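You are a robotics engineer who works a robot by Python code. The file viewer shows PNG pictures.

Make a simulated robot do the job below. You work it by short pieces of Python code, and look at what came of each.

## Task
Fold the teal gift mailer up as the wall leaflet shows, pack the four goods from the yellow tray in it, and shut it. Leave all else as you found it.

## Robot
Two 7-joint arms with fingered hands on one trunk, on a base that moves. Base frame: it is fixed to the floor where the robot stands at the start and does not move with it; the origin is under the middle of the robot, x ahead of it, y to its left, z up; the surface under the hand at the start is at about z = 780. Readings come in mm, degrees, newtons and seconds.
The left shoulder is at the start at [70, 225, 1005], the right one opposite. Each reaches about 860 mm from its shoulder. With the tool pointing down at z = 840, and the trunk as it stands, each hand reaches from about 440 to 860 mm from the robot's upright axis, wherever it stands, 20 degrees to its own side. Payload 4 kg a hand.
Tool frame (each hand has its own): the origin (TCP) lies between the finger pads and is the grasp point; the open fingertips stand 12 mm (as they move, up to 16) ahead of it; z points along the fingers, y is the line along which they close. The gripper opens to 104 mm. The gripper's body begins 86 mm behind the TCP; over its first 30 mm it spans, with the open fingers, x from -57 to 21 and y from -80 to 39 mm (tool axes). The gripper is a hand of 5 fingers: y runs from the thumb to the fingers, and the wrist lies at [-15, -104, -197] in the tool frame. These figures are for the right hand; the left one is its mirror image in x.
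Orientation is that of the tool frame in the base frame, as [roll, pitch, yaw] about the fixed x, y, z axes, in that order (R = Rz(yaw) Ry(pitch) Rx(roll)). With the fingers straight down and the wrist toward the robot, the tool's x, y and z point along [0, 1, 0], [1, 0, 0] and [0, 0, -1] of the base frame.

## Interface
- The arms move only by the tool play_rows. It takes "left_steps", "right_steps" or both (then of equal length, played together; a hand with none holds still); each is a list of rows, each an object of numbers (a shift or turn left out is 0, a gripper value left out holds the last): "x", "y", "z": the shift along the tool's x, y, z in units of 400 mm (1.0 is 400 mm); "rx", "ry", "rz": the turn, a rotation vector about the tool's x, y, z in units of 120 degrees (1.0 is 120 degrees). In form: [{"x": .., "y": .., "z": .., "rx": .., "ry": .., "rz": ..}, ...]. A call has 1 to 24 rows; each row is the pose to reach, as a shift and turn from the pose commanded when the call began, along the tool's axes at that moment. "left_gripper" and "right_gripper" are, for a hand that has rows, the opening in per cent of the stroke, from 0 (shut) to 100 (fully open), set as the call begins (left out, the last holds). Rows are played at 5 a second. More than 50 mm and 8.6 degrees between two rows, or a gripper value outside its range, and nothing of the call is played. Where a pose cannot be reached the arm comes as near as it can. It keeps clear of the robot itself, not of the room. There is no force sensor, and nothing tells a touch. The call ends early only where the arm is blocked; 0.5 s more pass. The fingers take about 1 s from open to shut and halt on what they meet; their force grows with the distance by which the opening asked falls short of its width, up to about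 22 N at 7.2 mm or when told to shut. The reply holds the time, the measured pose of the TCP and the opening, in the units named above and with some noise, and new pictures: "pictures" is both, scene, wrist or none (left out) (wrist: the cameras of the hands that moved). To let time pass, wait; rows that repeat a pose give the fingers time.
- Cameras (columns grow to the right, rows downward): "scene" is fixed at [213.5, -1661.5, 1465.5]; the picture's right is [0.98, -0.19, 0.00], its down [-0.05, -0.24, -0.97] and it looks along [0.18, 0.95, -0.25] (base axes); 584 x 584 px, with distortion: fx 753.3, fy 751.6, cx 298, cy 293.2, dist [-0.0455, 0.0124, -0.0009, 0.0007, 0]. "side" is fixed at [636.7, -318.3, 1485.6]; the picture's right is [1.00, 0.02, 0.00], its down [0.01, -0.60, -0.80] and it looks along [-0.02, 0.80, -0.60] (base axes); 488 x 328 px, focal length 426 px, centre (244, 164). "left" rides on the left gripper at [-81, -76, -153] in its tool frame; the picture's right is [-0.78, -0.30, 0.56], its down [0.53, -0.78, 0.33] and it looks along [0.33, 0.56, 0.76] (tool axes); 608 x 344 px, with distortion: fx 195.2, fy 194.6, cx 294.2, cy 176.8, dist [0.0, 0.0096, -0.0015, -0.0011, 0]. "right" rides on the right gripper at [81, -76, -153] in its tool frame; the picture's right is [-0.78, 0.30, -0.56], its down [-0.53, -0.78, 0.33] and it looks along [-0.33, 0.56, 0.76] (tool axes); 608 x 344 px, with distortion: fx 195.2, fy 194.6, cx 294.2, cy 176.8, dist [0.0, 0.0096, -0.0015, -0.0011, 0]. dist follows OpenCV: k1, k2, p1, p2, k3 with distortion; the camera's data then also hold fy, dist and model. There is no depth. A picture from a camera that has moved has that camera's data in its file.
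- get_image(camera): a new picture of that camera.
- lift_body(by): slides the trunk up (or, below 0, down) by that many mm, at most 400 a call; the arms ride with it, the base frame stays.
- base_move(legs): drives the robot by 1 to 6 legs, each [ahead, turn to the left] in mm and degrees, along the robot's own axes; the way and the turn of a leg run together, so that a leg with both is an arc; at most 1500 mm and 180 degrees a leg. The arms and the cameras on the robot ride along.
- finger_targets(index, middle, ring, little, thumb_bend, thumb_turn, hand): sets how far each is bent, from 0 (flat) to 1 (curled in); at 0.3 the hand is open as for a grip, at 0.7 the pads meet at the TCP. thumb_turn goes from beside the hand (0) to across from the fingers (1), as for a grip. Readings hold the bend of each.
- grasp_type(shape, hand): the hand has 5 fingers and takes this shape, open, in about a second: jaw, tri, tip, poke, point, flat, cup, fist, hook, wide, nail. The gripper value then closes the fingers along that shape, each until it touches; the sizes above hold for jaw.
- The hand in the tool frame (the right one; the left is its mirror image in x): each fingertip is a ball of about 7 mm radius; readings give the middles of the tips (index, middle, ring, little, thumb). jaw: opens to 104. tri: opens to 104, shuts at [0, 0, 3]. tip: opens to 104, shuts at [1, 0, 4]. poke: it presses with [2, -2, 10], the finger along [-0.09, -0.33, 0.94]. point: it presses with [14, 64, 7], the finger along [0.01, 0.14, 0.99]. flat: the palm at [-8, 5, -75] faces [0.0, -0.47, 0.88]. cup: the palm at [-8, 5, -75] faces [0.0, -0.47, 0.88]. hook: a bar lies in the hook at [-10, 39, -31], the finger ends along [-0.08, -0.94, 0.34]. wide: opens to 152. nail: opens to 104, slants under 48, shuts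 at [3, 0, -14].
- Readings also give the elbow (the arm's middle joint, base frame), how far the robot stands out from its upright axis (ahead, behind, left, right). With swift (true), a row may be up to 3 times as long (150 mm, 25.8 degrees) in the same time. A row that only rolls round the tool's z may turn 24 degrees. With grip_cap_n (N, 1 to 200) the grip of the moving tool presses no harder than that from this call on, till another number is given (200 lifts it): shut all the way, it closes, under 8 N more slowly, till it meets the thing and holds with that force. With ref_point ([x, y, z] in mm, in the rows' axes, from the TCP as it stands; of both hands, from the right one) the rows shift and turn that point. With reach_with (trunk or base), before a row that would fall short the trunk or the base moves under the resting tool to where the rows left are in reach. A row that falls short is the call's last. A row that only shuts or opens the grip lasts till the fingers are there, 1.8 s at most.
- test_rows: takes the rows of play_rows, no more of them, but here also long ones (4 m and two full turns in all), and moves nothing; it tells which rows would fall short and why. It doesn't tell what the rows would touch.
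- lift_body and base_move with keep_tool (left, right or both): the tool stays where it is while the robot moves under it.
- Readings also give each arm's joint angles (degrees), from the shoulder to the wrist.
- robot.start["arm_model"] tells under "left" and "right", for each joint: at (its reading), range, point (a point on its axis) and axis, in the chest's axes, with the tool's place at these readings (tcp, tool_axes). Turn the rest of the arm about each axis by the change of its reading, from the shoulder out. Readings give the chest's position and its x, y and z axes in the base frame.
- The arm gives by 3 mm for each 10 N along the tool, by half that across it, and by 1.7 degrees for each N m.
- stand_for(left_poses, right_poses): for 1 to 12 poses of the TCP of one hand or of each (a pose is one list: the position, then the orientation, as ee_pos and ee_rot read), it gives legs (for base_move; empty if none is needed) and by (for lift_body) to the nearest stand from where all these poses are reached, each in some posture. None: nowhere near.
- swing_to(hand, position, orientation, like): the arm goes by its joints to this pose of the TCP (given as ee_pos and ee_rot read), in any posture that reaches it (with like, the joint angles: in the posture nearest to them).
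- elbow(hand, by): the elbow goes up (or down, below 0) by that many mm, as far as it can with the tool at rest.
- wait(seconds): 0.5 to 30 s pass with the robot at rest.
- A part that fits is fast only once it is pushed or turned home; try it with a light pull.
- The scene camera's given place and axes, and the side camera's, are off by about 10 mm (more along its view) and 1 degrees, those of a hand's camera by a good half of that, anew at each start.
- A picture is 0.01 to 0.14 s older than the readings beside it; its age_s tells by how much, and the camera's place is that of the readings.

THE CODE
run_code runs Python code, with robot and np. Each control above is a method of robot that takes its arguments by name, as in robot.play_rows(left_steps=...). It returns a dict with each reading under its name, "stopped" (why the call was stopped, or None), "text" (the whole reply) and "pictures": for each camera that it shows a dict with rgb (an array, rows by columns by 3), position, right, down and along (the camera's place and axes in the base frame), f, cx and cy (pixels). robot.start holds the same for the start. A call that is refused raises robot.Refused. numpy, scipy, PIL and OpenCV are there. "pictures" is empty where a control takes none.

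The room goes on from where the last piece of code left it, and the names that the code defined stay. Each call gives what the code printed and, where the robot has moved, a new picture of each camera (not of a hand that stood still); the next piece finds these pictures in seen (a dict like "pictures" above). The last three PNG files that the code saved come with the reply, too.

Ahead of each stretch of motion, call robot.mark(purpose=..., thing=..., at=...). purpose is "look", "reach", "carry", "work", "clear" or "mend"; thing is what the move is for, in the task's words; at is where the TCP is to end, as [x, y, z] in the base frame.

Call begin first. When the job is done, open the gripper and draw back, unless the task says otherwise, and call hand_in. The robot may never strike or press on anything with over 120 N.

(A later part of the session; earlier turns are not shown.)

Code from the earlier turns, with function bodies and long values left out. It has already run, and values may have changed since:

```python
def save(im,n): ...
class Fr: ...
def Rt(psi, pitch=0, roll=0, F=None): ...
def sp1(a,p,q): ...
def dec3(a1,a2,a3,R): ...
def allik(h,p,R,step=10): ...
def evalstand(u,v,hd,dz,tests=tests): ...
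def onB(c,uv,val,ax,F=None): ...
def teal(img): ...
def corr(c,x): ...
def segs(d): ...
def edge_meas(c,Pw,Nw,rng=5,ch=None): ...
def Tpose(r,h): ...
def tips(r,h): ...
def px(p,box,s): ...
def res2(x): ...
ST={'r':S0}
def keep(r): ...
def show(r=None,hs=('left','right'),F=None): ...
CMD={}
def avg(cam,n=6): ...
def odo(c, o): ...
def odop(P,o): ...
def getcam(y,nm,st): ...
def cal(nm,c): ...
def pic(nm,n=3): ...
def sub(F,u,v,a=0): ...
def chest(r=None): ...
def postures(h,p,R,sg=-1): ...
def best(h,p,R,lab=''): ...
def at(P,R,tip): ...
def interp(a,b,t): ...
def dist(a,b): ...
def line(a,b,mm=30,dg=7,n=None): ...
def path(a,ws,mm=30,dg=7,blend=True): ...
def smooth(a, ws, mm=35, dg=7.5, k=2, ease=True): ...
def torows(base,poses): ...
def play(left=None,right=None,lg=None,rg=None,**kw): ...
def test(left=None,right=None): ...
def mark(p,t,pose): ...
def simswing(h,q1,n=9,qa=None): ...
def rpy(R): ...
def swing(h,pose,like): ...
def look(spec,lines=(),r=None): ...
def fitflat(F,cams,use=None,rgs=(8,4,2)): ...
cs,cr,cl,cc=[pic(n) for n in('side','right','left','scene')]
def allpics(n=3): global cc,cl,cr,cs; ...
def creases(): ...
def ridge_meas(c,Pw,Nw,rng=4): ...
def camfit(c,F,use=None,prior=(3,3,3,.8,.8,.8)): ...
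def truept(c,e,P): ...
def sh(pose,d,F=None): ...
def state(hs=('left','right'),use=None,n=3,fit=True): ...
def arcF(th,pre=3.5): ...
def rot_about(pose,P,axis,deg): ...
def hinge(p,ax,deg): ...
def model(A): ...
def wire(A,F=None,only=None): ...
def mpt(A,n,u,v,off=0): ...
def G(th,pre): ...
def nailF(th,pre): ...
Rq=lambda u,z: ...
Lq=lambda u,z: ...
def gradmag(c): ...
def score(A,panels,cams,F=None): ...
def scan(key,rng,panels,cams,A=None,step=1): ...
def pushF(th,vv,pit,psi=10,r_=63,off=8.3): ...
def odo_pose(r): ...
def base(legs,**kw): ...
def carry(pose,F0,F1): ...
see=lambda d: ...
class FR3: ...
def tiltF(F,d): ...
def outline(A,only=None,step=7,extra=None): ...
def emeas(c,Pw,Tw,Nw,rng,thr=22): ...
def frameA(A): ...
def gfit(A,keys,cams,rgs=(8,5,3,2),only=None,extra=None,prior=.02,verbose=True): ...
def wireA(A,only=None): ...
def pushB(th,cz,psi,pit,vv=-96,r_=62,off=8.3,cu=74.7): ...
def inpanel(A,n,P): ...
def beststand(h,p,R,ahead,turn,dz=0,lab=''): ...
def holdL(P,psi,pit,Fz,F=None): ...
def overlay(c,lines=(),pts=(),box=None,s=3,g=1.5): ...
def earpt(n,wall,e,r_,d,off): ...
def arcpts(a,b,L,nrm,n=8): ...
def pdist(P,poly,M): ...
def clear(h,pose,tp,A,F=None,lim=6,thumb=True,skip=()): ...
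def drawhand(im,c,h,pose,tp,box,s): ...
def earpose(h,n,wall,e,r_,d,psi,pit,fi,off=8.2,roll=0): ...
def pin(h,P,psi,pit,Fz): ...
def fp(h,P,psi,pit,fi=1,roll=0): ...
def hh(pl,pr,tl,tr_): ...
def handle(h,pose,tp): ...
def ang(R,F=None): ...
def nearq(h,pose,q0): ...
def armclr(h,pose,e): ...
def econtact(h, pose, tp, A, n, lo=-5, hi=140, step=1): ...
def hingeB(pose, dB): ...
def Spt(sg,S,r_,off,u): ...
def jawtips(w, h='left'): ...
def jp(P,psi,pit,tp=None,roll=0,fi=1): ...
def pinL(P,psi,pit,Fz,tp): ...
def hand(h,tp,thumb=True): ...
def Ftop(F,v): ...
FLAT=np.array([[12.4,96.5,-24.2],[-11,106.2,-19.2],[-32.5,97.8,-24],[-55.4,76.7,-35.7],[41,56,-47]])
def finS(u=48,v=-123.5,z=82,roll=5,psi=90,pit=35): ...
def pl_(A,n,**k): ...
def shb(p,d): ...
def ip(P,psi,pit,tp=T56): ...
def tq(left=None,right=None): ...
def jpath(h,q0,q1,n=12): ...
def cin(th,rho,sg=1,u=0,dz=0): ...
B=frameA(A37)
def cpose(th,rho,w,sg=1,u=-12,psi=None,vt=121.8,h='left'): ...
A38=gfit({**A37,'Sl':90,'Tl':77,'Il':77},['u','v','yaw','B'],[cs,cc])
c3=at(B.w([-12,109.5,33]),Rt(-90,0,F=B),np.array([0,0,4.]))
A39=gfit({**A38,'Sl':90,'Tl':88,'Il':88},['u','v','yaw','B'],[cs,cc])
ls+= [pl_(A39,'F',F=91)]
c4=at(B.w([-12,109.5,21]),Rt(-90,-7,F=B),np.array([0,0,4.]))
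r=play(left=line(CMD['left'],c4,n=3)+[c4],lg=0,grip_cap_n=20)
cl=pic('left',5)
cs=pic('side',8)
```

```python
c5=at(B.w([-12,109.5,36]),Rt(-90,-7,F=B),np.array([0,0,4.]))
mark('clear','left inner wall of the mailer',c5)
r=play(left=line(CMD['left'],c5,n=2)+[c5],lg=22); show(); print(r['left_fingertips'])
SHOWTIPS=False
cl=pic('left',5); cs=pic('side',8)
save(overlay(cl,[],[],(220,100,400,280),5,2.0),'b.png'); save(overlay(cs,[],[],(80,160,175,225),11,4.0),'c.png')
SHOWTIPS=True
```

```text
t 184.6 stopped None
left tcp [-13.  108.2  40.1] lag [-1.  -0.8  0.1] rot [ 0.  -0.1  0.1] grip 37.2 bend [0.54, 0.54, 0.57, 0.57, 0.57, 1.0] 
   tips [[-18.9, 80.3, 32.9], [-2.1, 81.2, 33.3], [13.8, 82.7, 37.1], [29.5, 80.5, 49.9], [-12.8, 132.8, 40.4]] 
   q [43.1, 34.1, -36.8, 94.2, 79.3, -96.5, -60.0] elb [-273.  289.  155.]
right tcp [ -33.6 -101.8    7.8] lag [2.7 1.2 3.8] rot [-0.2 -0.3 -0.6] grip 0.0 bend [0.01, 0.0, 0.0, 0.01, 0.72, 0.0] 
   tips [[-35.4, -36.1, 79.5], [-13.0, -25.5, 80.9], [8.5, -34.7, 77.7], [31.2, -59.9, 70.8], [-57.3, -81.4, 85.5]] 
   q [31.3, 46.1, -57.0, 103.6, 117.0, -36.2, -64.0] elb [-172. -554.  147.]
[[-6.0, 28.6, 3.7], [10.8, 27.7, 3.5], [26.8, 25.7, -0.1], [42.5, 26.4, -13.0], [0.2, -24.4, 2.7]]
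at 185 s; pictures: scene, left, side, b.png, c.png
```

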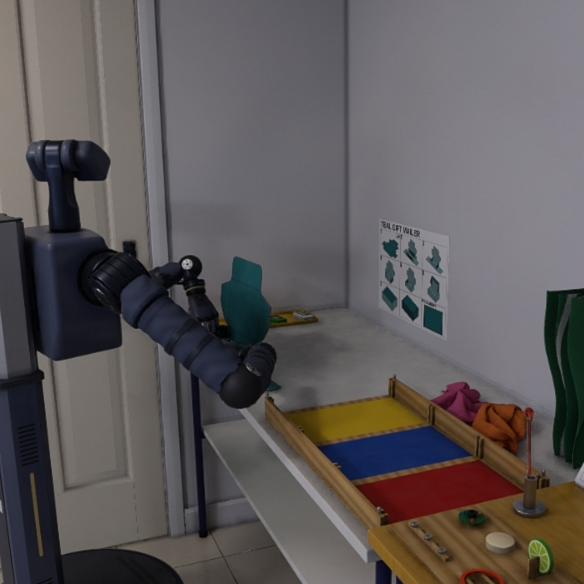

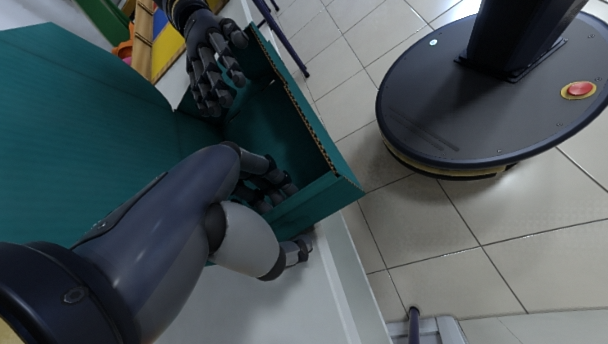

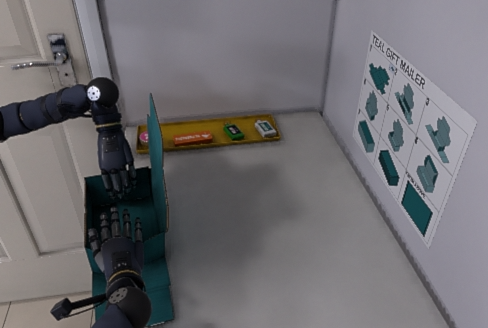

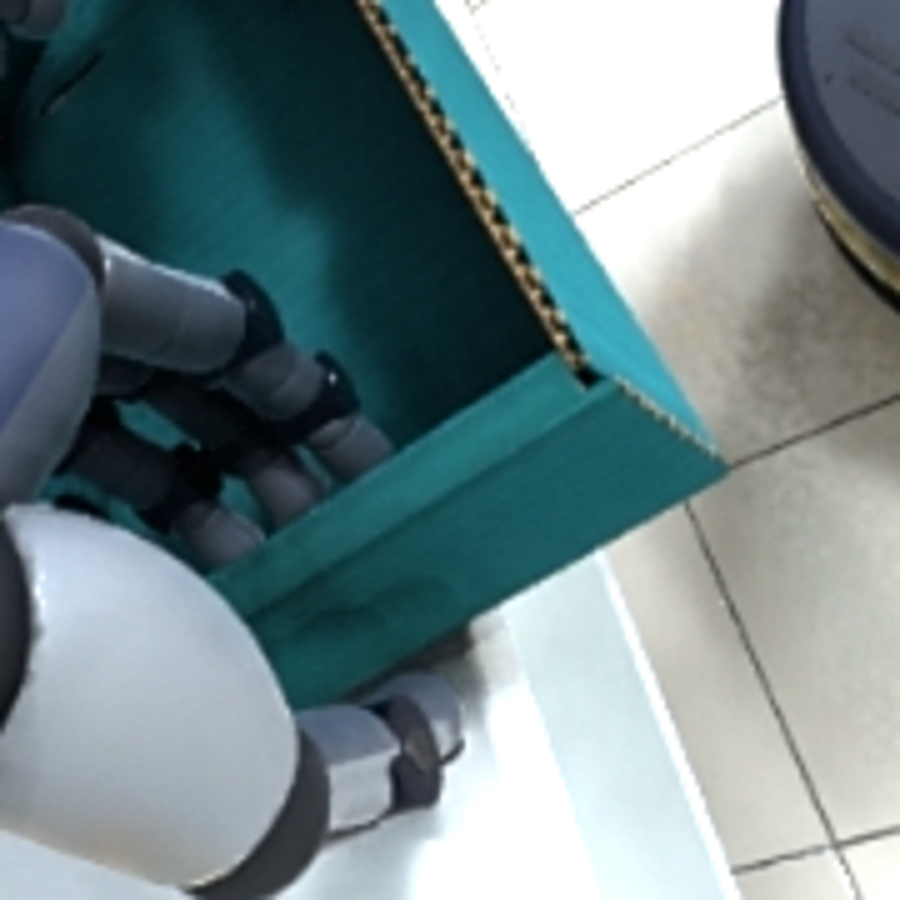

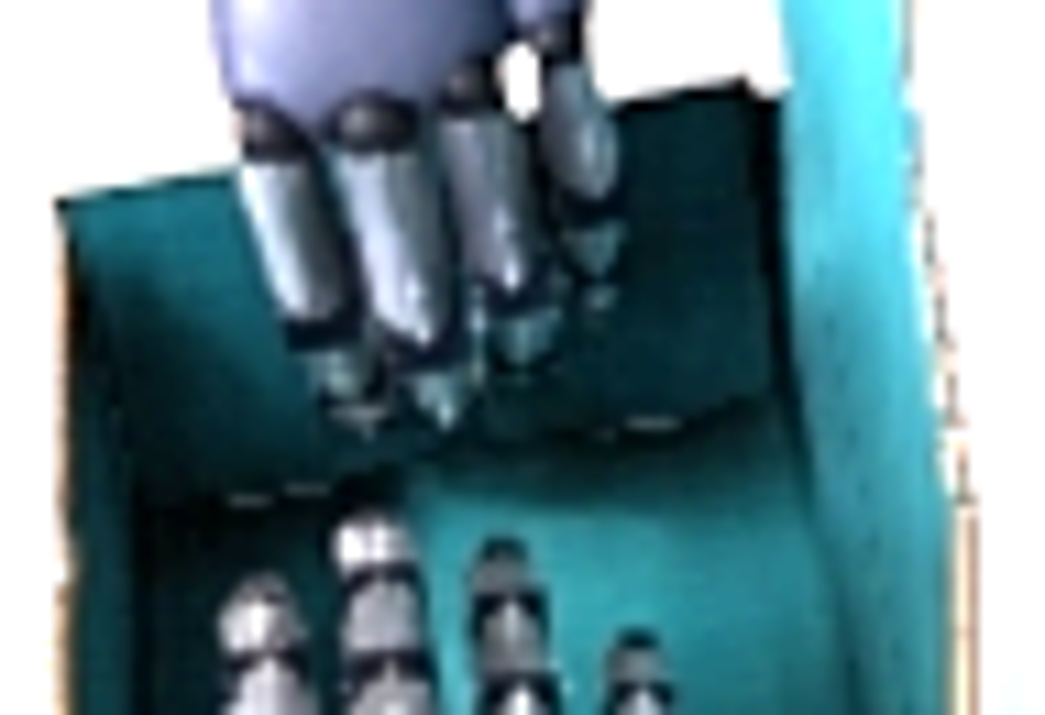

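```python
B=frameA(A39); T8=np.array([[-5.4,11.4,1.8],[11.5,11.7,0.9],[26.4,12,-0.6],[42.6,13.7,-13.2],[-0.1,-8.4,0.4]])
def ppose(u,z,rho,pit=0,v=109.5,psi=-90):
    p=at(B.w([u,v,z]),Rt(psi,pit,F=B),np.array([0,1.5,0.])); return rot_about(p,B.w([u,v,z]),B.R[:,1],rho)
AA={**A39,'Sl':90,'Tl':60,'Il':120}
for u,z,rho,pit in((-50,21,25,0),(-50,21,25,6),(-50,16,18,0),(30,18,-30,0)):
    p=ppose(u,z,rho,pit); print(u,z,rho,pit,B.l(T8@p[1].T+p[0]).round().tolist()); best('left',*p); print('   ',clear('left',p,T8,AA,lim=12),round(hh(p,Tpose(ST['r'],'right'),T8,FLAT)),tq(left=line(CMD['left'],p,12,5)))
```

```text
-50 21 25 0 [[-56.0, 100.0, 22.0], [-40.0, 99.0, 15.0], [-26.0, 99.0, 10.0], [-6.0, 97.0, 15.0], [-50.0, 119.0, 21.0]]
 left 11 mg 33 q [ 74  41 -92  77 125 -82 -65] elb [-406.  312.  274.] wrist [-116.  235.  193.]
    ['floor:r8 1', 'F:i8 11', 'efl:t10 0', 'ebl:palm 3', 'Sl:t10 -2', 'Tl:palm -4', 'Il:palm -5', 'table:l8 8'] 80 every row is in reach
-50 21 25 6 [[-55.0, 99.0, 23.0], [-40.0, 99.0, 16.0], [-25.0, 99.0, 11.0], [-5.0, 99.0, 16.0], [-51.0, 119.0, 20.0]]
 left 11 mg 33 q [ 73  43 -93  76 131 -80 -69] elb [-414.  317.  273.] wrist [-123.  254.  182.]
    ['floor:r8 2', 'F:i8 11', 'efl:t10 0', 'ebl:l0 -4', 'Sl:palm -6', 'Tl:palm -12', 'Il:palm -11', 'table:l8 9'] 84 every row is in reach
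-50 16 18 0 [[-56.0, 100.0, 16.0], [-39.0, 99.0, 12.0], [-25.0, 99.0, 8.0], [-5.0, 97.0, 15.0], [-50.0, 119.0, 16.0]]
 left 12 mg 40 q [ 74  45 -92  83 122 -75 -66] elb [-423.  324.  278.] wrist [-137.  232.  199.]
    ['floor:r8 -1', 'F:i8 11', 'efl:t10 0', 'ebl:l0 6', 'Sl:t10 -2', 'Tl:palm -2', 'Il:palm -3', 'table:l8 8'] 81 every row is in reach
30 18 -30 0 [[26.0, 100.0, 14.0], [40.0, 99.0, 23.0], [53.0, 99.0, 32.0], [60.0, 97.0, 51.0], [30.0, 119.0, 18.0]]
 left 15 mg 42 q [ 25  36 -24 102  73 -73 -83] elb [-513.  259.  107.] wrist [-217.  222.  196.]
    ['floor:i8 5', 'B:l8 11', 'efl:t3 5', 'ebl:t10 -1', 'Sl:t10 -2', 'Tl:palm -1', 'Il:palm -1', 'table:i8 7'] 82 every row is in reach
at 185 s; pictures: scene, side
```

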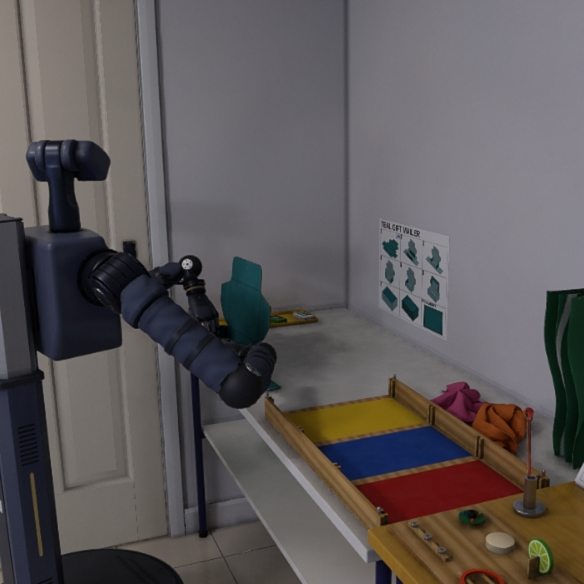

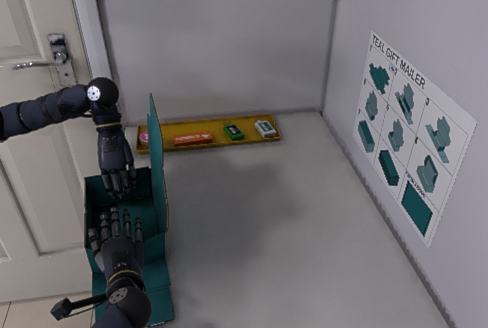

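```python
p1=ppose(-44,28,17,2,v=108.5)
S1=smooth(CMD['left'],[ppose(-32,36,7,-3,v=108.5),p1],14,6,k=1)
mark('mend','left inner wall of the mailer',p1)
r=play(left=S1); show(hs=('left',))
p2=ppose(-44,26,19,2,v=109)
mark('work','left inner wall of the mailer',p2)
r=play(left=[p2]*2,lg=0,grip_cap_n=16); show(); print(r['left_fingertips'])
allpics(); A40=gfit(AA,['u','v','yaw','B'],[cs,cc])
SHOWTIPS=False
look([('side',(70,110,190,230),8,3.0),('right',(220,40,400,200),5,2.5),('left',(150,60,450,300),3.2,2)],[])
SHOWTIPS=True
```

```text
t 186.2 stopped None
left tcp [-43.9 110.5  29.1] lag [0.1 0.5 1.2] rot [-0.  -0.  -0.1] grip 34.3 bend [0.57, 0.57, 0.57, 0.57, 0.56, 1.0] 
   tips [[-50.6, 87.3, 27.6], [-35.7, 86.6, 22.4], [-17.9, 85.6, 21.5], [0.8, 84.6, 30.0], [-44.9, 135.0, 25.5]] 
   q [43.8, 34.3, -38.9, 83.6, 93.3, -101.5, -58.2] elb [-267.  292.  156.]
t 187.1 stopped None
left tcp [-44.8 111.5  26.1] lag [-0.8  1.   0.1] rot [-0.2 -0.2 -0.4] grip 29.0 bend [0.57, 0.57, 0.59, 0.65, 0.62, 1.0] 
   tips [[-51.6, 87.5, 25.2], [-35.9, 86.7, 20.6], [-20.0, 89.0, 16.6], [0.4, 97.1, 24.2], [-45.5, 127.9, 22.6]] 
   q [44.3, 33.6, -39.3, 81.7, 93.6, -102.6, -58.3] elb [-264.  290.  154.]
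right tcp [ -32.7 -102.7    6.8] lag [ 3.7 -0.1  2.8] rot [-0.1 -0.1 -0.5] grip 0.0 bend [0.01, 0.0, 0.0, 0.0, 0.72, 0.0] 
   tips [[-32.3, -37.7, 78.7], [-11.5, -26.6, 80.0], [10.0, -35.9, 76.7], [33.7, -61.3, 74.6], [-56.0, -82.4, 84.6]] 
   q [31.4, 46.0, -57.1, 103.3, 117.2, -36.5, -63.9] elb [-173. -553.  147.]
[[-5.9, 23.9, 3.9], [10.4, 24.6, 3.2], [26.8, 22.2, 1.8], [43.5, 14.5, -12.3], [0.4, -16.5, 2.9]]
u=-117.4±0.5 v=27.4±1.0 yaw=7.2±0.1 B=92.6±0.1 n [52, 56] med 0.5
at 188 s; pictures: scene, left, side, a.png, b.png, c.png
```

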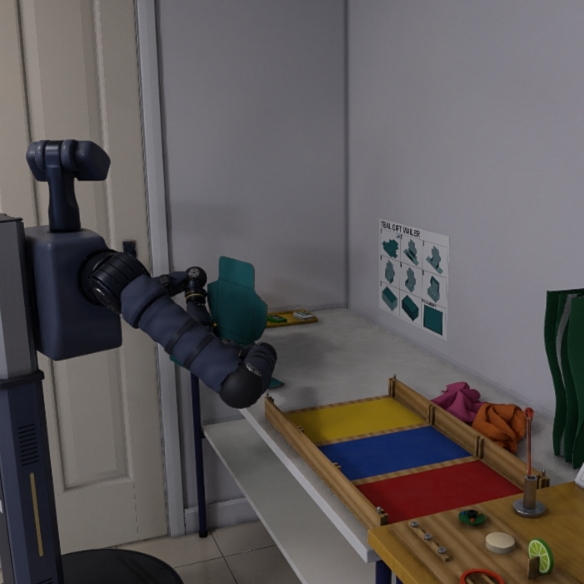

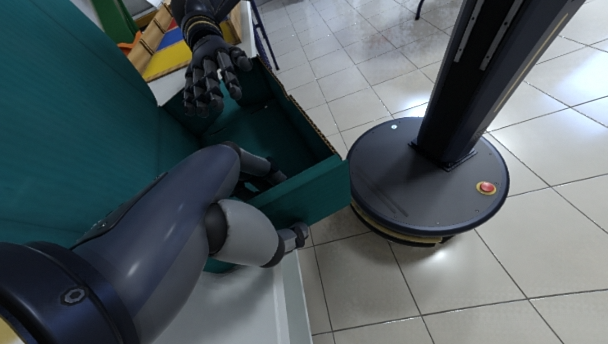

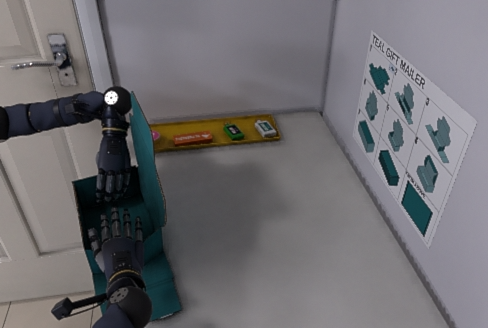

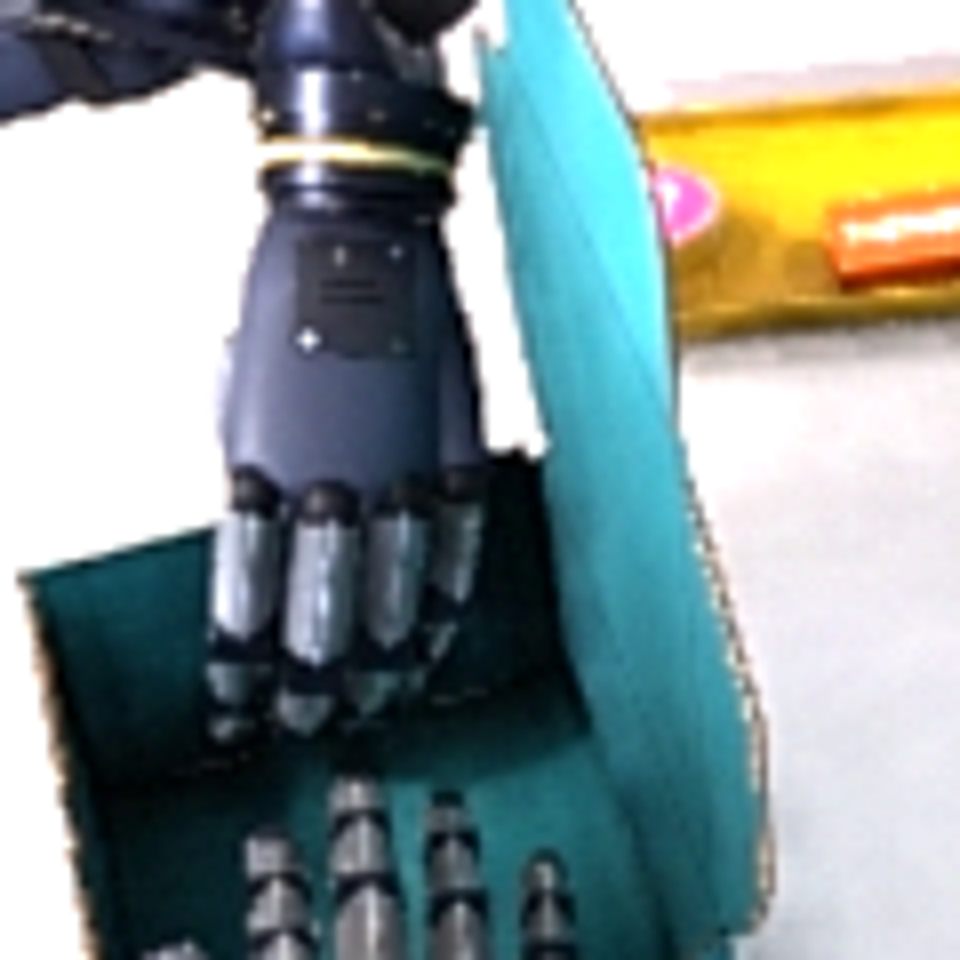

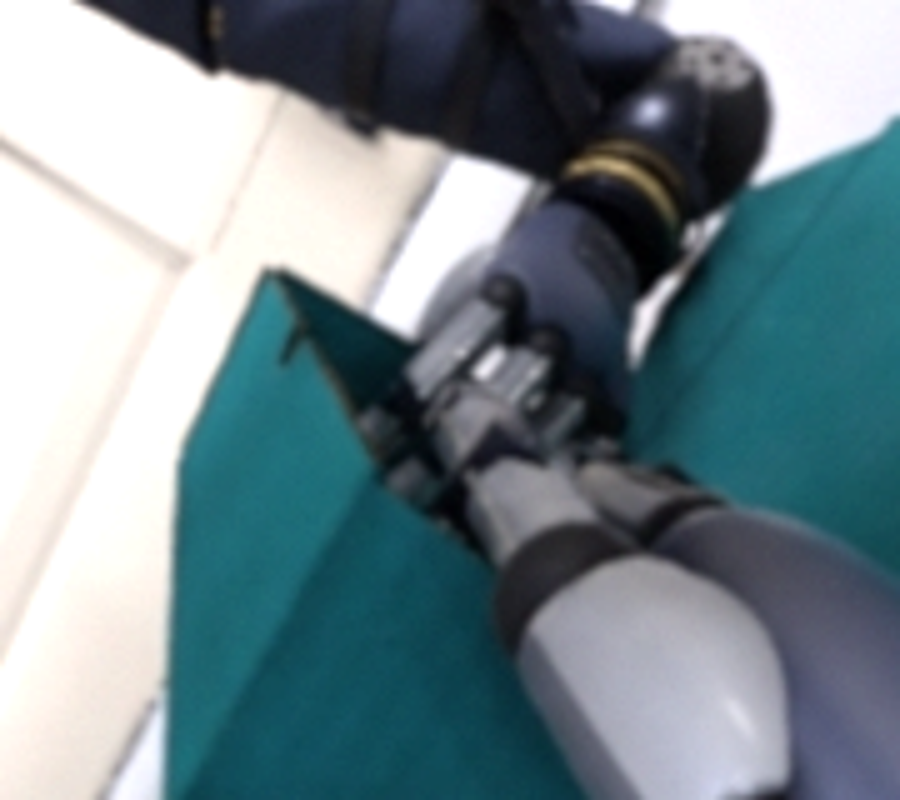

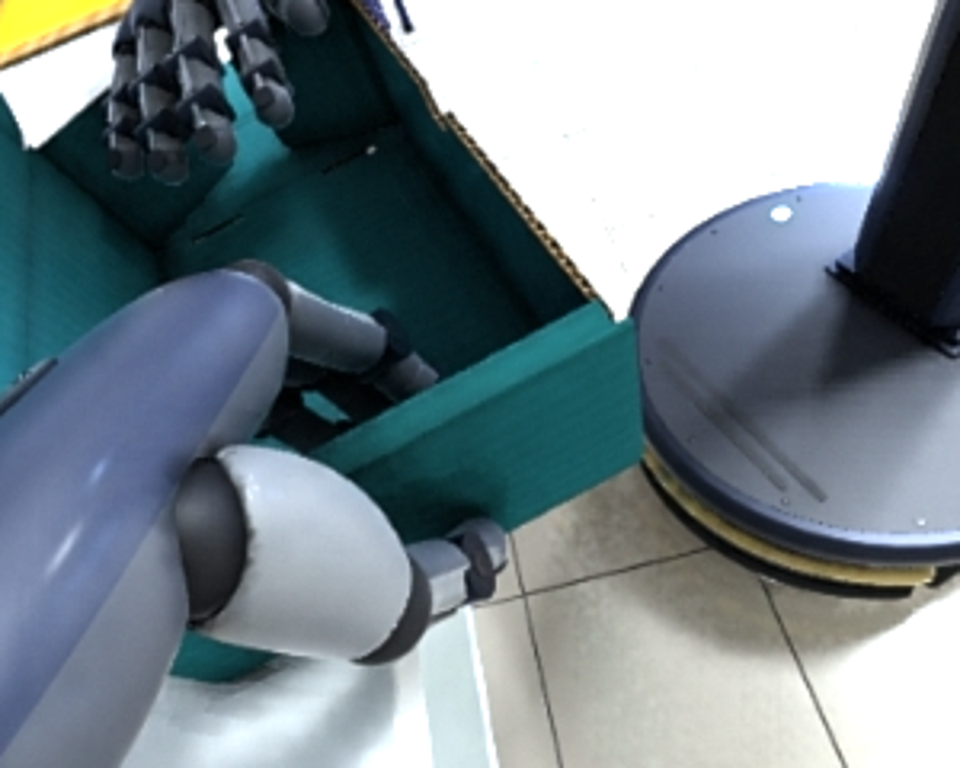

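```python
A40=gfit({**AA,'u':-149,'v':15,'yaw':14,'B':85,'Tl':70,'Il':95},['u','v','yaw','B'],[cs,cc],rgs=(10,6,4,2))
A40=gfit(A40,['u','v','yaw','B','tilt','z','roll'],[cs,cc,cr],rgs=(4,3,2))
Bn=frameA({**A40,'tilt':0,'z':0,'roll':0}); show(F=Bn)
print(clear('left',Tpose(ST['r'],'left'),np.array(ST['r']['left_fingertips']),A40,F=Bn,lim=15))
look([('side',(50,80,210,328),4,2.0),('right',None,1.6,1.8),('left',(100,0,450,300),2.8,2)],wireA(A40))
```

```text
u=-147.9±0.3 v=21.3±0.5 yaw=14.1±0.1 B=87.3±0.1 n [104, 84] med 0.19
u=-147.9±0.3 v=19.0±0.6 yaw=13.9±0.1 B=86.2±0.3 tilt=1.4±0.4 z=1.8±0.6 roll=0.2±0.2 n [105, 85, 61] med 0.45
t 187.1 stopped None
left tcp [-19.8 109.7  26.1] lag [-0.7  1.1  0.1] rot [-0.2 -0.2 -0.4] grip 29.0 bend [0.57, 0.57, 0.59, 0.65, 0.62, 1.0] 
   tips [[-29.2, 86.7, 25.2], [-13.8, 84.1, 20.6], [2.4, 84.6, 16.6], [23.5, 90.3, 24.2], [-18.5, 126.1, 22.6]] 
   q [44.3, 33.6, -39.3, 81.7, 93.6, -102.6, -58.3] elb [-217.  312.  154.]
right tcp [ -32.4 -104.5    6.8] lag [ 3.6 -0.6  2.8] rot [-0.1 -0.1 -0.5] grip 0.0 bend [0.01, 0.0, 0.0, 0.0, 0.72, 0.0] 
   tips [[-24.5, -39.9, 78.7], [-2.6, -31.3, 80.0], [17.7, -43.0, 76.7], [38.4, -70.9, 74.6], [-53.1, -81.6, 84.6]] 
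   q [31.4, 46.0, -57.1, 103.3, 117.2, -36.5, -63.9] elb [-223. -536.  147.]
['floor:r8 8', 'L:palm 14', 'efl:t10 6', 'ebl:l0 13', 'Sl:t10 5', 'Tl:t3 7', 'Il:l8 -6', 'Dl:cuff -1', 'table:r8 12']
at 188 s; pictures: a.png, b.png, c.png
```

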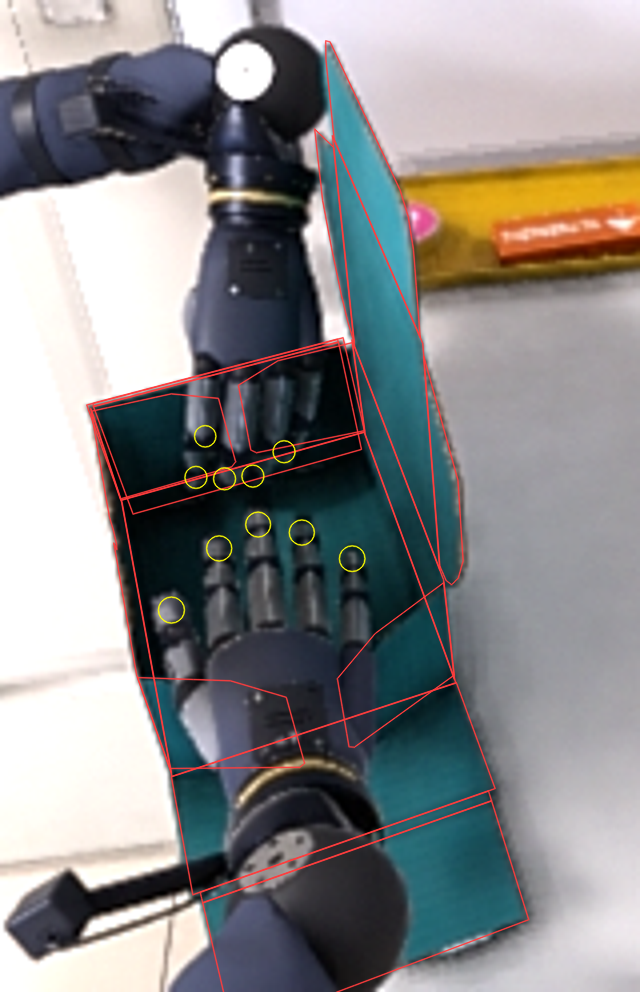

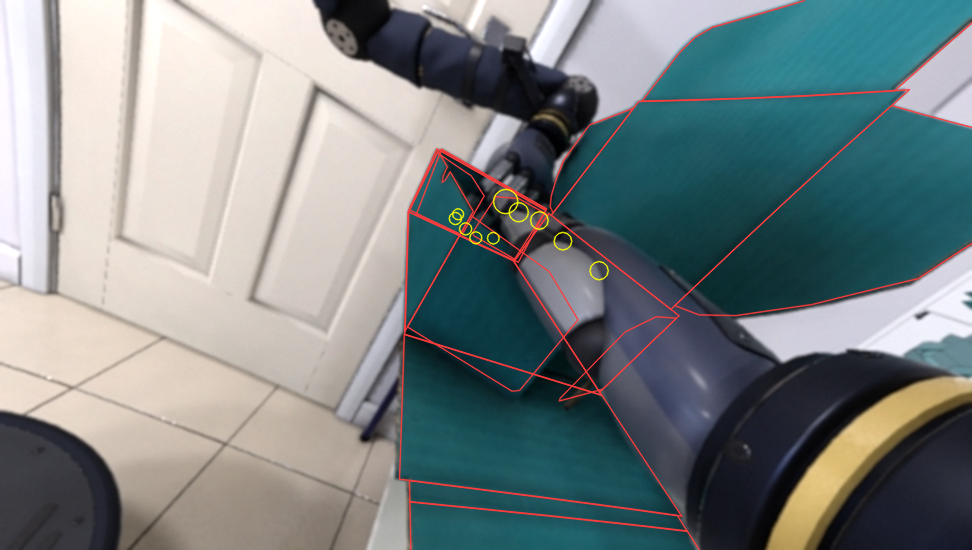

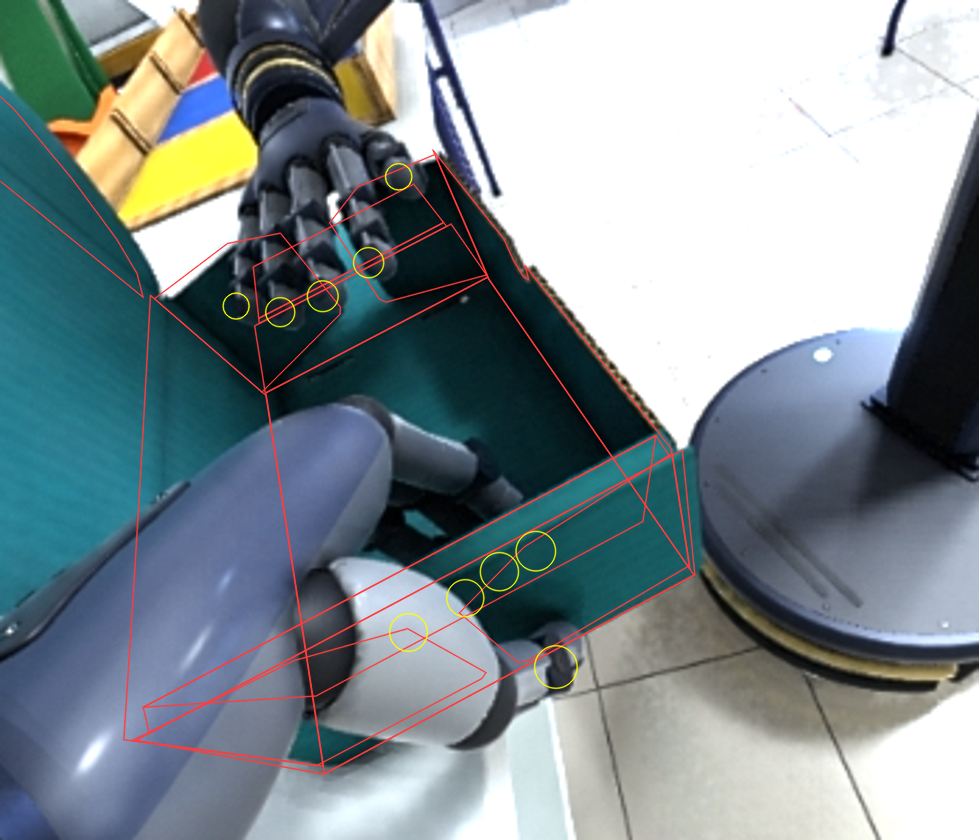

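```python
A40={**A40,'u':-147.9,'v':20.2,'yaw':14.0,'tilt':0,'z':0,'roll':0,'B':86.5,'Tl':60,'Il':120}; B=frameA(A40)
for z,rho,pit in((26,17,6),(24,17,7),(20,17,8),(18,19,8),(17,19,8)):
    p=ppose(-21,z,rho,pit); print(z,rho,pit,B.l(T8@p[1].T+p[0])[:,2].round(),clear('left',p,T8,A40,lim=10),clear('left',p,T8,{**A40,'Tl':90,'Il':90},lim=0,skip=('Sl',)))
p3=ppose(-21,25,17,6,v=109)
mark('work','left inner wall of the mailer',p3)
r=play(left=line(CMD['left'],p3,n=3)+[p3]*2,lg=0,grip_cap_n=18); show(); print(r['left_fingertips'])
allpics(); A41=gfit(A40,['u','v','yaw','B'],[cs,cc])
SHOWTIPS=False
look([('side',(65,130,175,230),9,3.5),('right',(220,40,400,200),5,2.5),('left',(150,60,450,300),3.2,2)],[])
SHOWTIPS=True
```

```text
26 17 6 [27. 23. 20. 27. 25.] ['efl:t10 -1', 'ebl:l8 5', 'Sl:t10 -2', 'Tl:l0 -2', 'Il:l0 -1'] ['efl:t10 -1', 'Il:i8 -1']
24 17 7 [25. 21. 18. 25. 22.] ['floor:r8 9', 'efl:t10 -1', 'ebl:l1 4', 'Sl:t10 -2', 'Tl:l0 -4', 'Il:l0 -3'] ['efl:t10 -1', 'Tl:l1 -2', 'Il:l1 -2']
20 17 8 [21. 17. 14. 22. 18.] ['floor:r8 5', 'efl:t10 -1', 'ebl:l0 -0', 'Sl:l0 -3', 'Tl:l0 -8', 'Il:l0 -7'] ['efl:t10 -1', 'ebl:l0 -0', 'Tl:l0 -5', 'Il:l1 -5']
18 19 8 [19. 15. 11. 18. 16.] ['floor:r8 2', 'efl:t10 -1', 'ebl:l0 -5', 'Sl:l0 -6', 'Tl:l0 -11', 'Il:l0 -11', 'table:r8 8'] ['efl:t10 -1', 'ebl:l0 -5', 'Tl:l0 -9', 'Il:l0 -8']
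17 19 8 [18. 14. 10. 17. 15.] ['floor:r8 1', 'efl:t10 -1', 'ebl:l0 -5', 'Sl:l0 -7', 'Tl:l0 -11', 'Il:l0 -11', 'table:r8 7'] ['efl:t10 -1', 'ebl:l0 -5', 'Tl:l0 -10', 'Il:l0 -9']
t 189.2 stopped None
left tcp [-22.  113.6  23.6] lag [-1.   3.1 -1.3] rot [ 0.5 -0.1 -0.7] grip 16.4 bend [0.66, 0.64, 0.64, 0.63, 0.76, 1.0] 
   tips [[-28.5, 97.9, 23.5], [-12.2, 97.7, 19.7], [4.4, 98.8, 17.8], [23.7, 95.4, 25.0], [-22.2, 117.4, 21.4]] 
   q [39.4, 36.9, -35.1, 85.4, 95.0, -96.8, -55.9] elb [-243.  323.  145.]
right tcp [ -33.  -104.9    6.8] lag [3.5 0.1 2.8] rot [-0.3  0.  -0.5] grip 0.0 bend [0.01, 0.0, 0.0, 0.0, 0.71, 0.0] 
   tips [[-24.9, -40.2, 78.4], [-2.9, -31.6, 79.7], [17.4, -43.3, 76.4], [37.5, -70.8, 70.9], [-53.4, -81.5, 83.6]] 
   q [31.4, 46.0, -57.1, 103.3, 117.2, -36.5, -63.9] elb [-224. -536.  147.]
[[-6.0, 15.5, 3.4], [10.7, 15.7, 2.3], [27.1, 14.7, -0.8], [43.5, 19.1, -12.9], [0.4, -4.0, 1.8]]
u=-148.6±0.3 v=20.5±0.5 yaw=14.4±0.1 B=87.3±0.1 n [106, 102] med 0.22
at 189 s; pictures: scene, left, side, a.png, b.png, c.png
```

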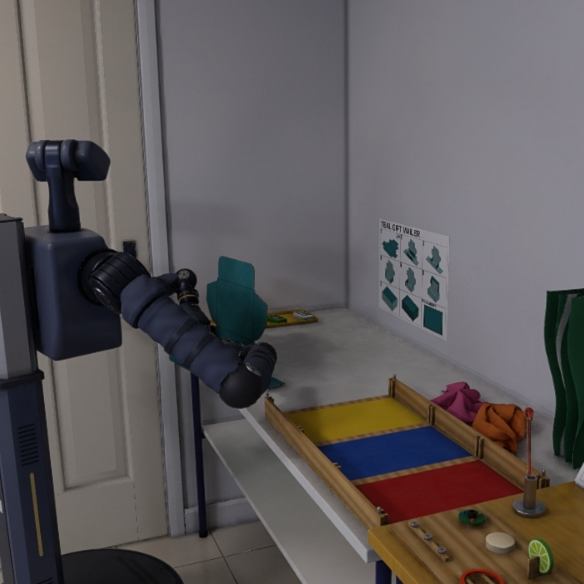

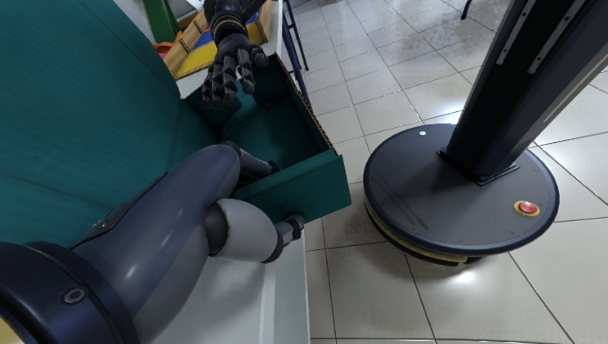

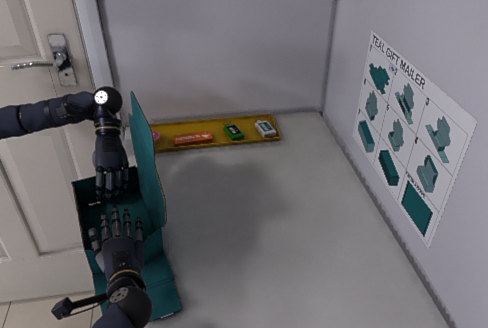

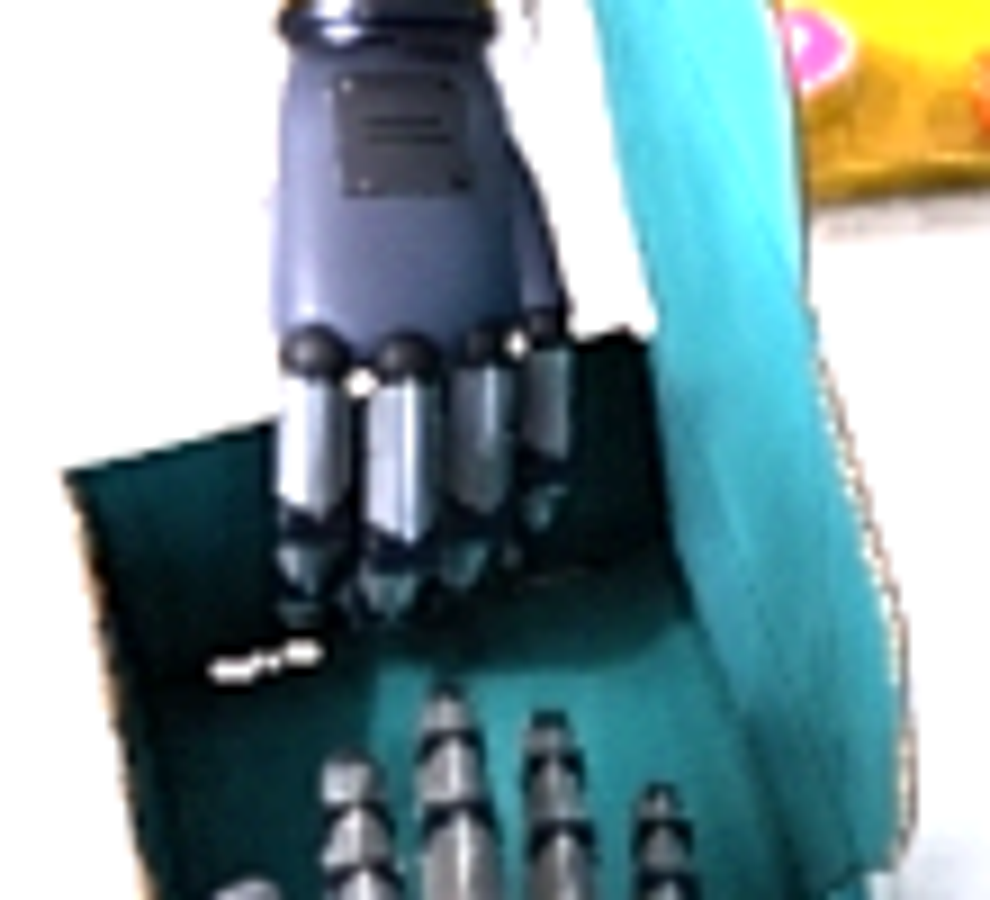

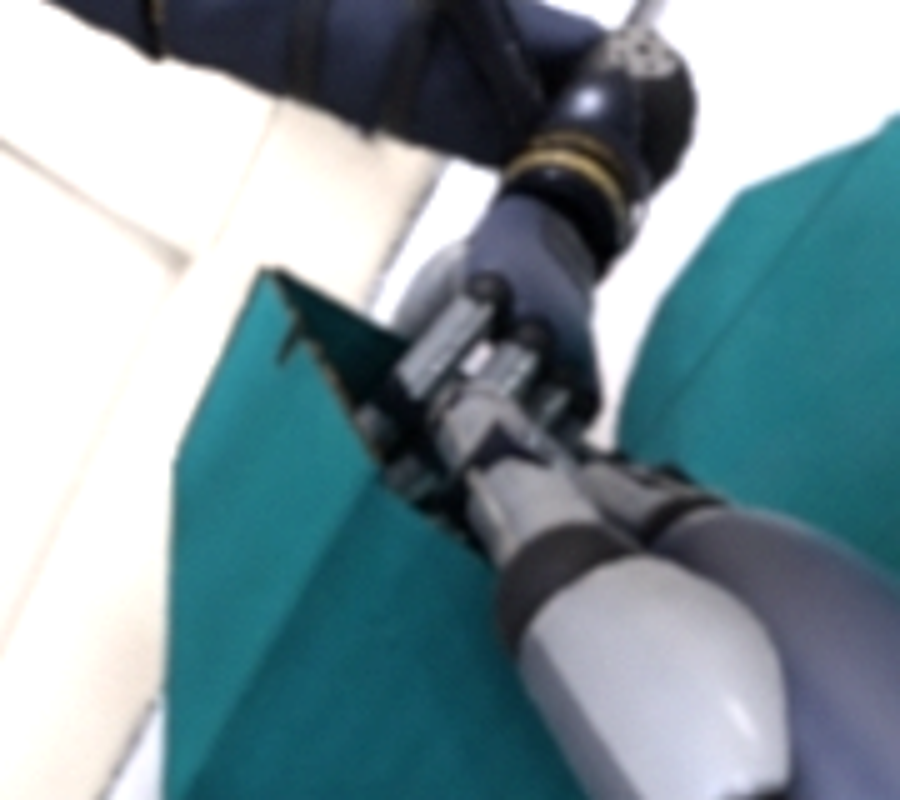

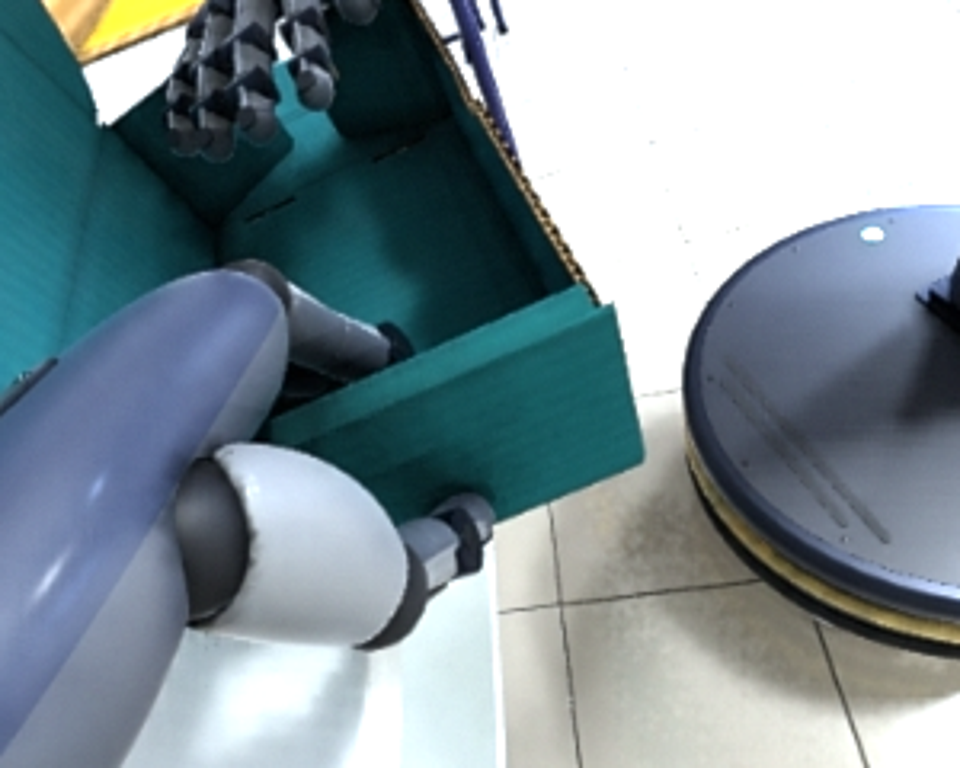

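```python
def endpics(tag=''):
    global SHOWTIPS; SHOWTIPS=False
    look([('side',(65,130,175,230),9,3.5),('left',(250,110,400,230),7,2.2)],[]); SHOWTIPS=True
p4=ppose(-21,17,25,6,v=109.5)
mark('work','left inner wall of the mailer',p4)
r=play(left=line(CMD['left'],p4,n=4)+[p4],lg=0,grip_cap_n=14); show(); print(r['left_fingertips'])
endpics()
```

```text
t 190.6 stopped None
left tcp [-21.5 112.2  25.9] lag [-0.4  1.2  9. ] rot [-0.4 -3.7 -0.7] grip 15.5 bend [0.67, 0.64, 0.65, 0.63, 0.73, 1.0] 
   tips [[-26.6, 97.6, 27.6], [-11.1, 94.7, 20.7], [4.4, 97.2, 18.3], [24.2, 93.9, 24.0], [-21.9, 117.9, 23.7]] 
   q [41.3, 34.8, -36.0, 80.4, 96.5, -99.7, -55.2] elb [-232.  318.  146.]
right tcp [ -35.3 -105.5    7. ] lag [ 1.1 -0.5  3. ] rot [-0.1  0.2 -0.5] grip 0.0 bend [0.01, 0.0, 0.0, 0.0, 0.71, 0.0] 
   tips [[-27.1, -41.6, 78.3], [-5.0, -32.4, 80.1], [15.3, -44.2, 76.7], [34.1, -71.4, 70.4], [-54.6, -82.2, 82.8]] 
   q [31.3, 45.8, -56.9, 102.8, 117.7, -36.8, -64.1] elb [-226. -538.  142.]
[[-5.2, 14.5, 1.8], [11.8, 17.1, 2.9], [27.1, 14.7, -0.8], [43.5, 19.1, -12.9], [0.3, -6.0, 1.6]]
at 191 s; pictures: scene, left, side, a.png, b.png
```

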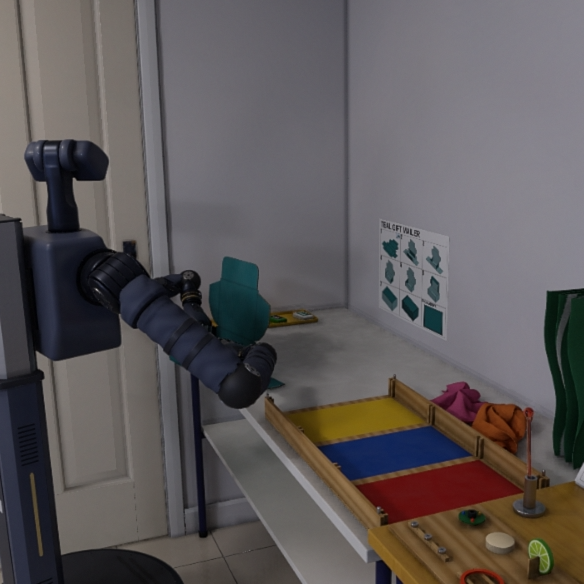

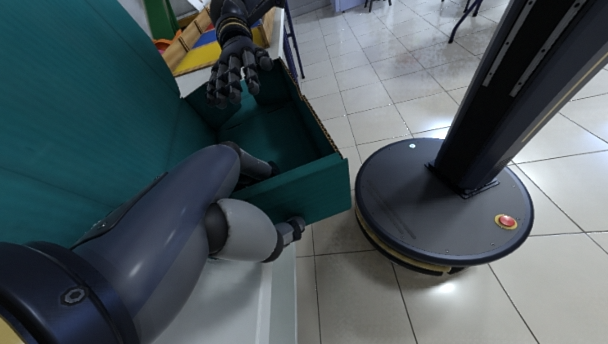

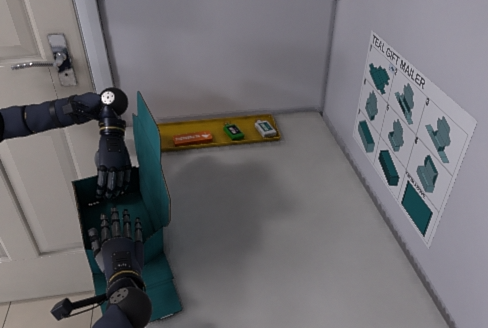

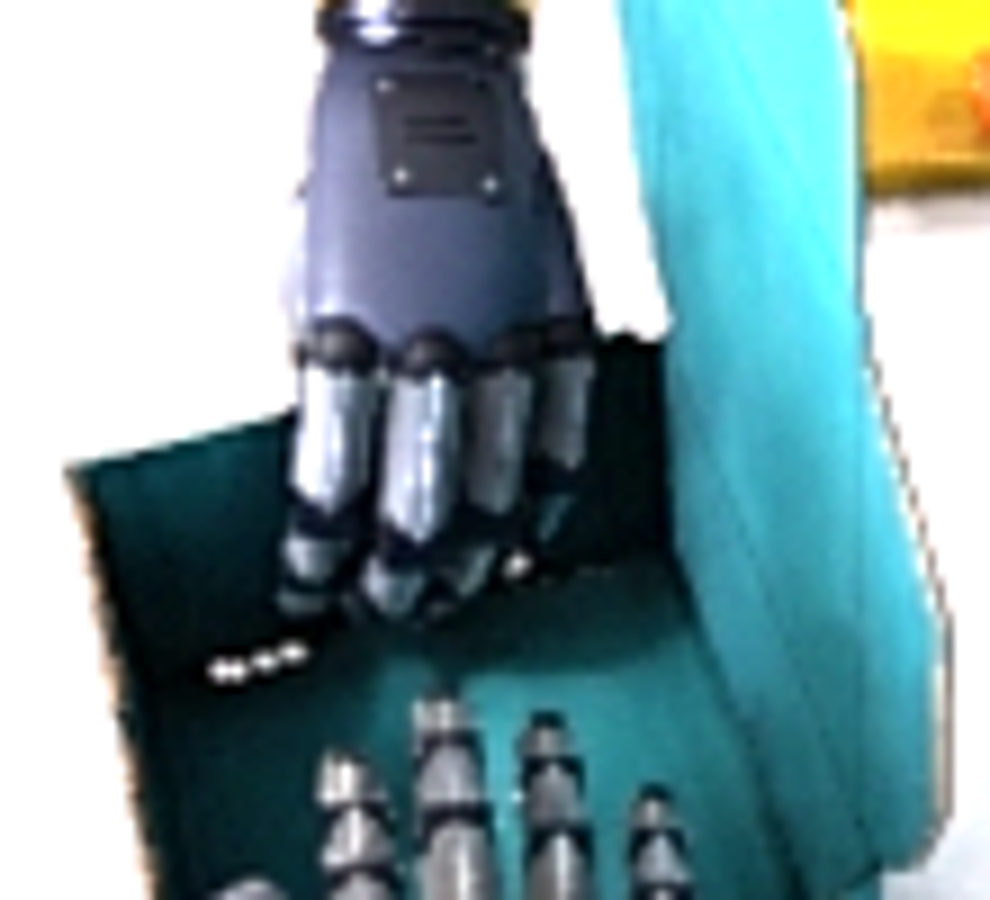

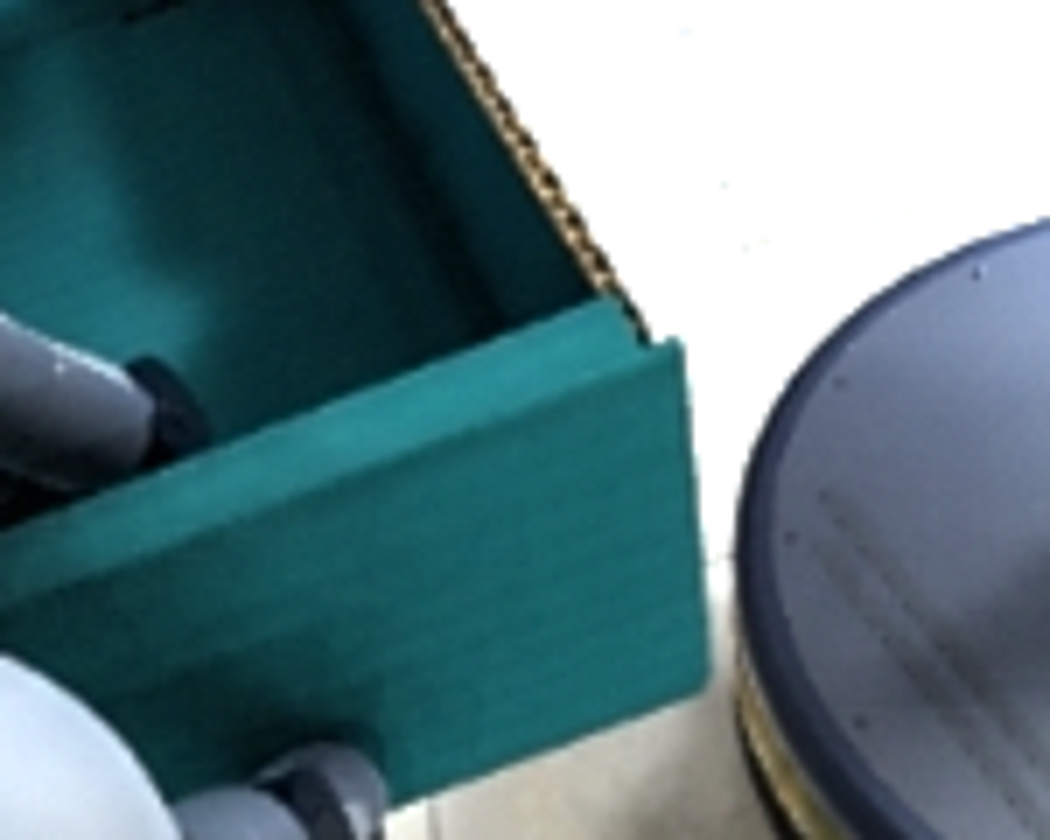

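```python
s_before=pic('side',8); r_before=pic('right',6)
mark('work','left inner wall of the mailer',p4)
r=play(left=[p4]*2,lg=24); show(); print(r['left_fingertips'])
allpics(); A41=gfit(A41,['u','v','yaw','B'],[cs,cc])
endpics()
```

```text
t 192.3 stopped None
left tcp [-20.6 110.   25.6] lag [ 0.4 -1.   8.7] rot [-0.8 -3.4  0.1] grip 34.4 bend [0.56, 0.56, 0.57, 0.53, 0.57, 1.0] 
   tips [[-26.5, 84.3, 27.0], [-11.0, 84.9, 20.9], [5.5, 84.9, 17.8], [24.3, 79.1, 24.0], [-23.1, 135.4, 19.9]] 
   q [41.1, 34.8, -35.7, 80.3, 96.9, -99.2, -54.8] elb [-235.  316.  148.]
right tcp [ -35.5 -105.8    6.8] lag [ 1.  -0.8  2.8] rot [-0.1  0.1 -0.5] grip 0.0 bend [0.01, 0.0, 0.0, 0.0, 0.7, 0.0] 
   tips [[-27.4, -41.8, 78.1], [-5.3, -32.7, 79.9], [15.0, -44.4, 76.6], [33.9, -71.7, 70.4], [-56.1, -82.9, 84.4]] 
   q [31.3, 45.8, -57.0, 103.0, 117.5, -36.7, -64.1] elb [-226. -538.  142.]
[[-5.9, 25.4, 3.9], [10.8, 24.8, 3.8], [27.3, 25.1, 0.6], [42.5, 32.3, -11.3], [-0.3, -26.0, 3.1]]
u=-148.4±0.3 v=18.6±0.4 yaw=14.0±0.1 B=84.4±0.1 n [122, 95] med 0.27
at 192 s; pictures: scene, left, side, a.png, b.png
```

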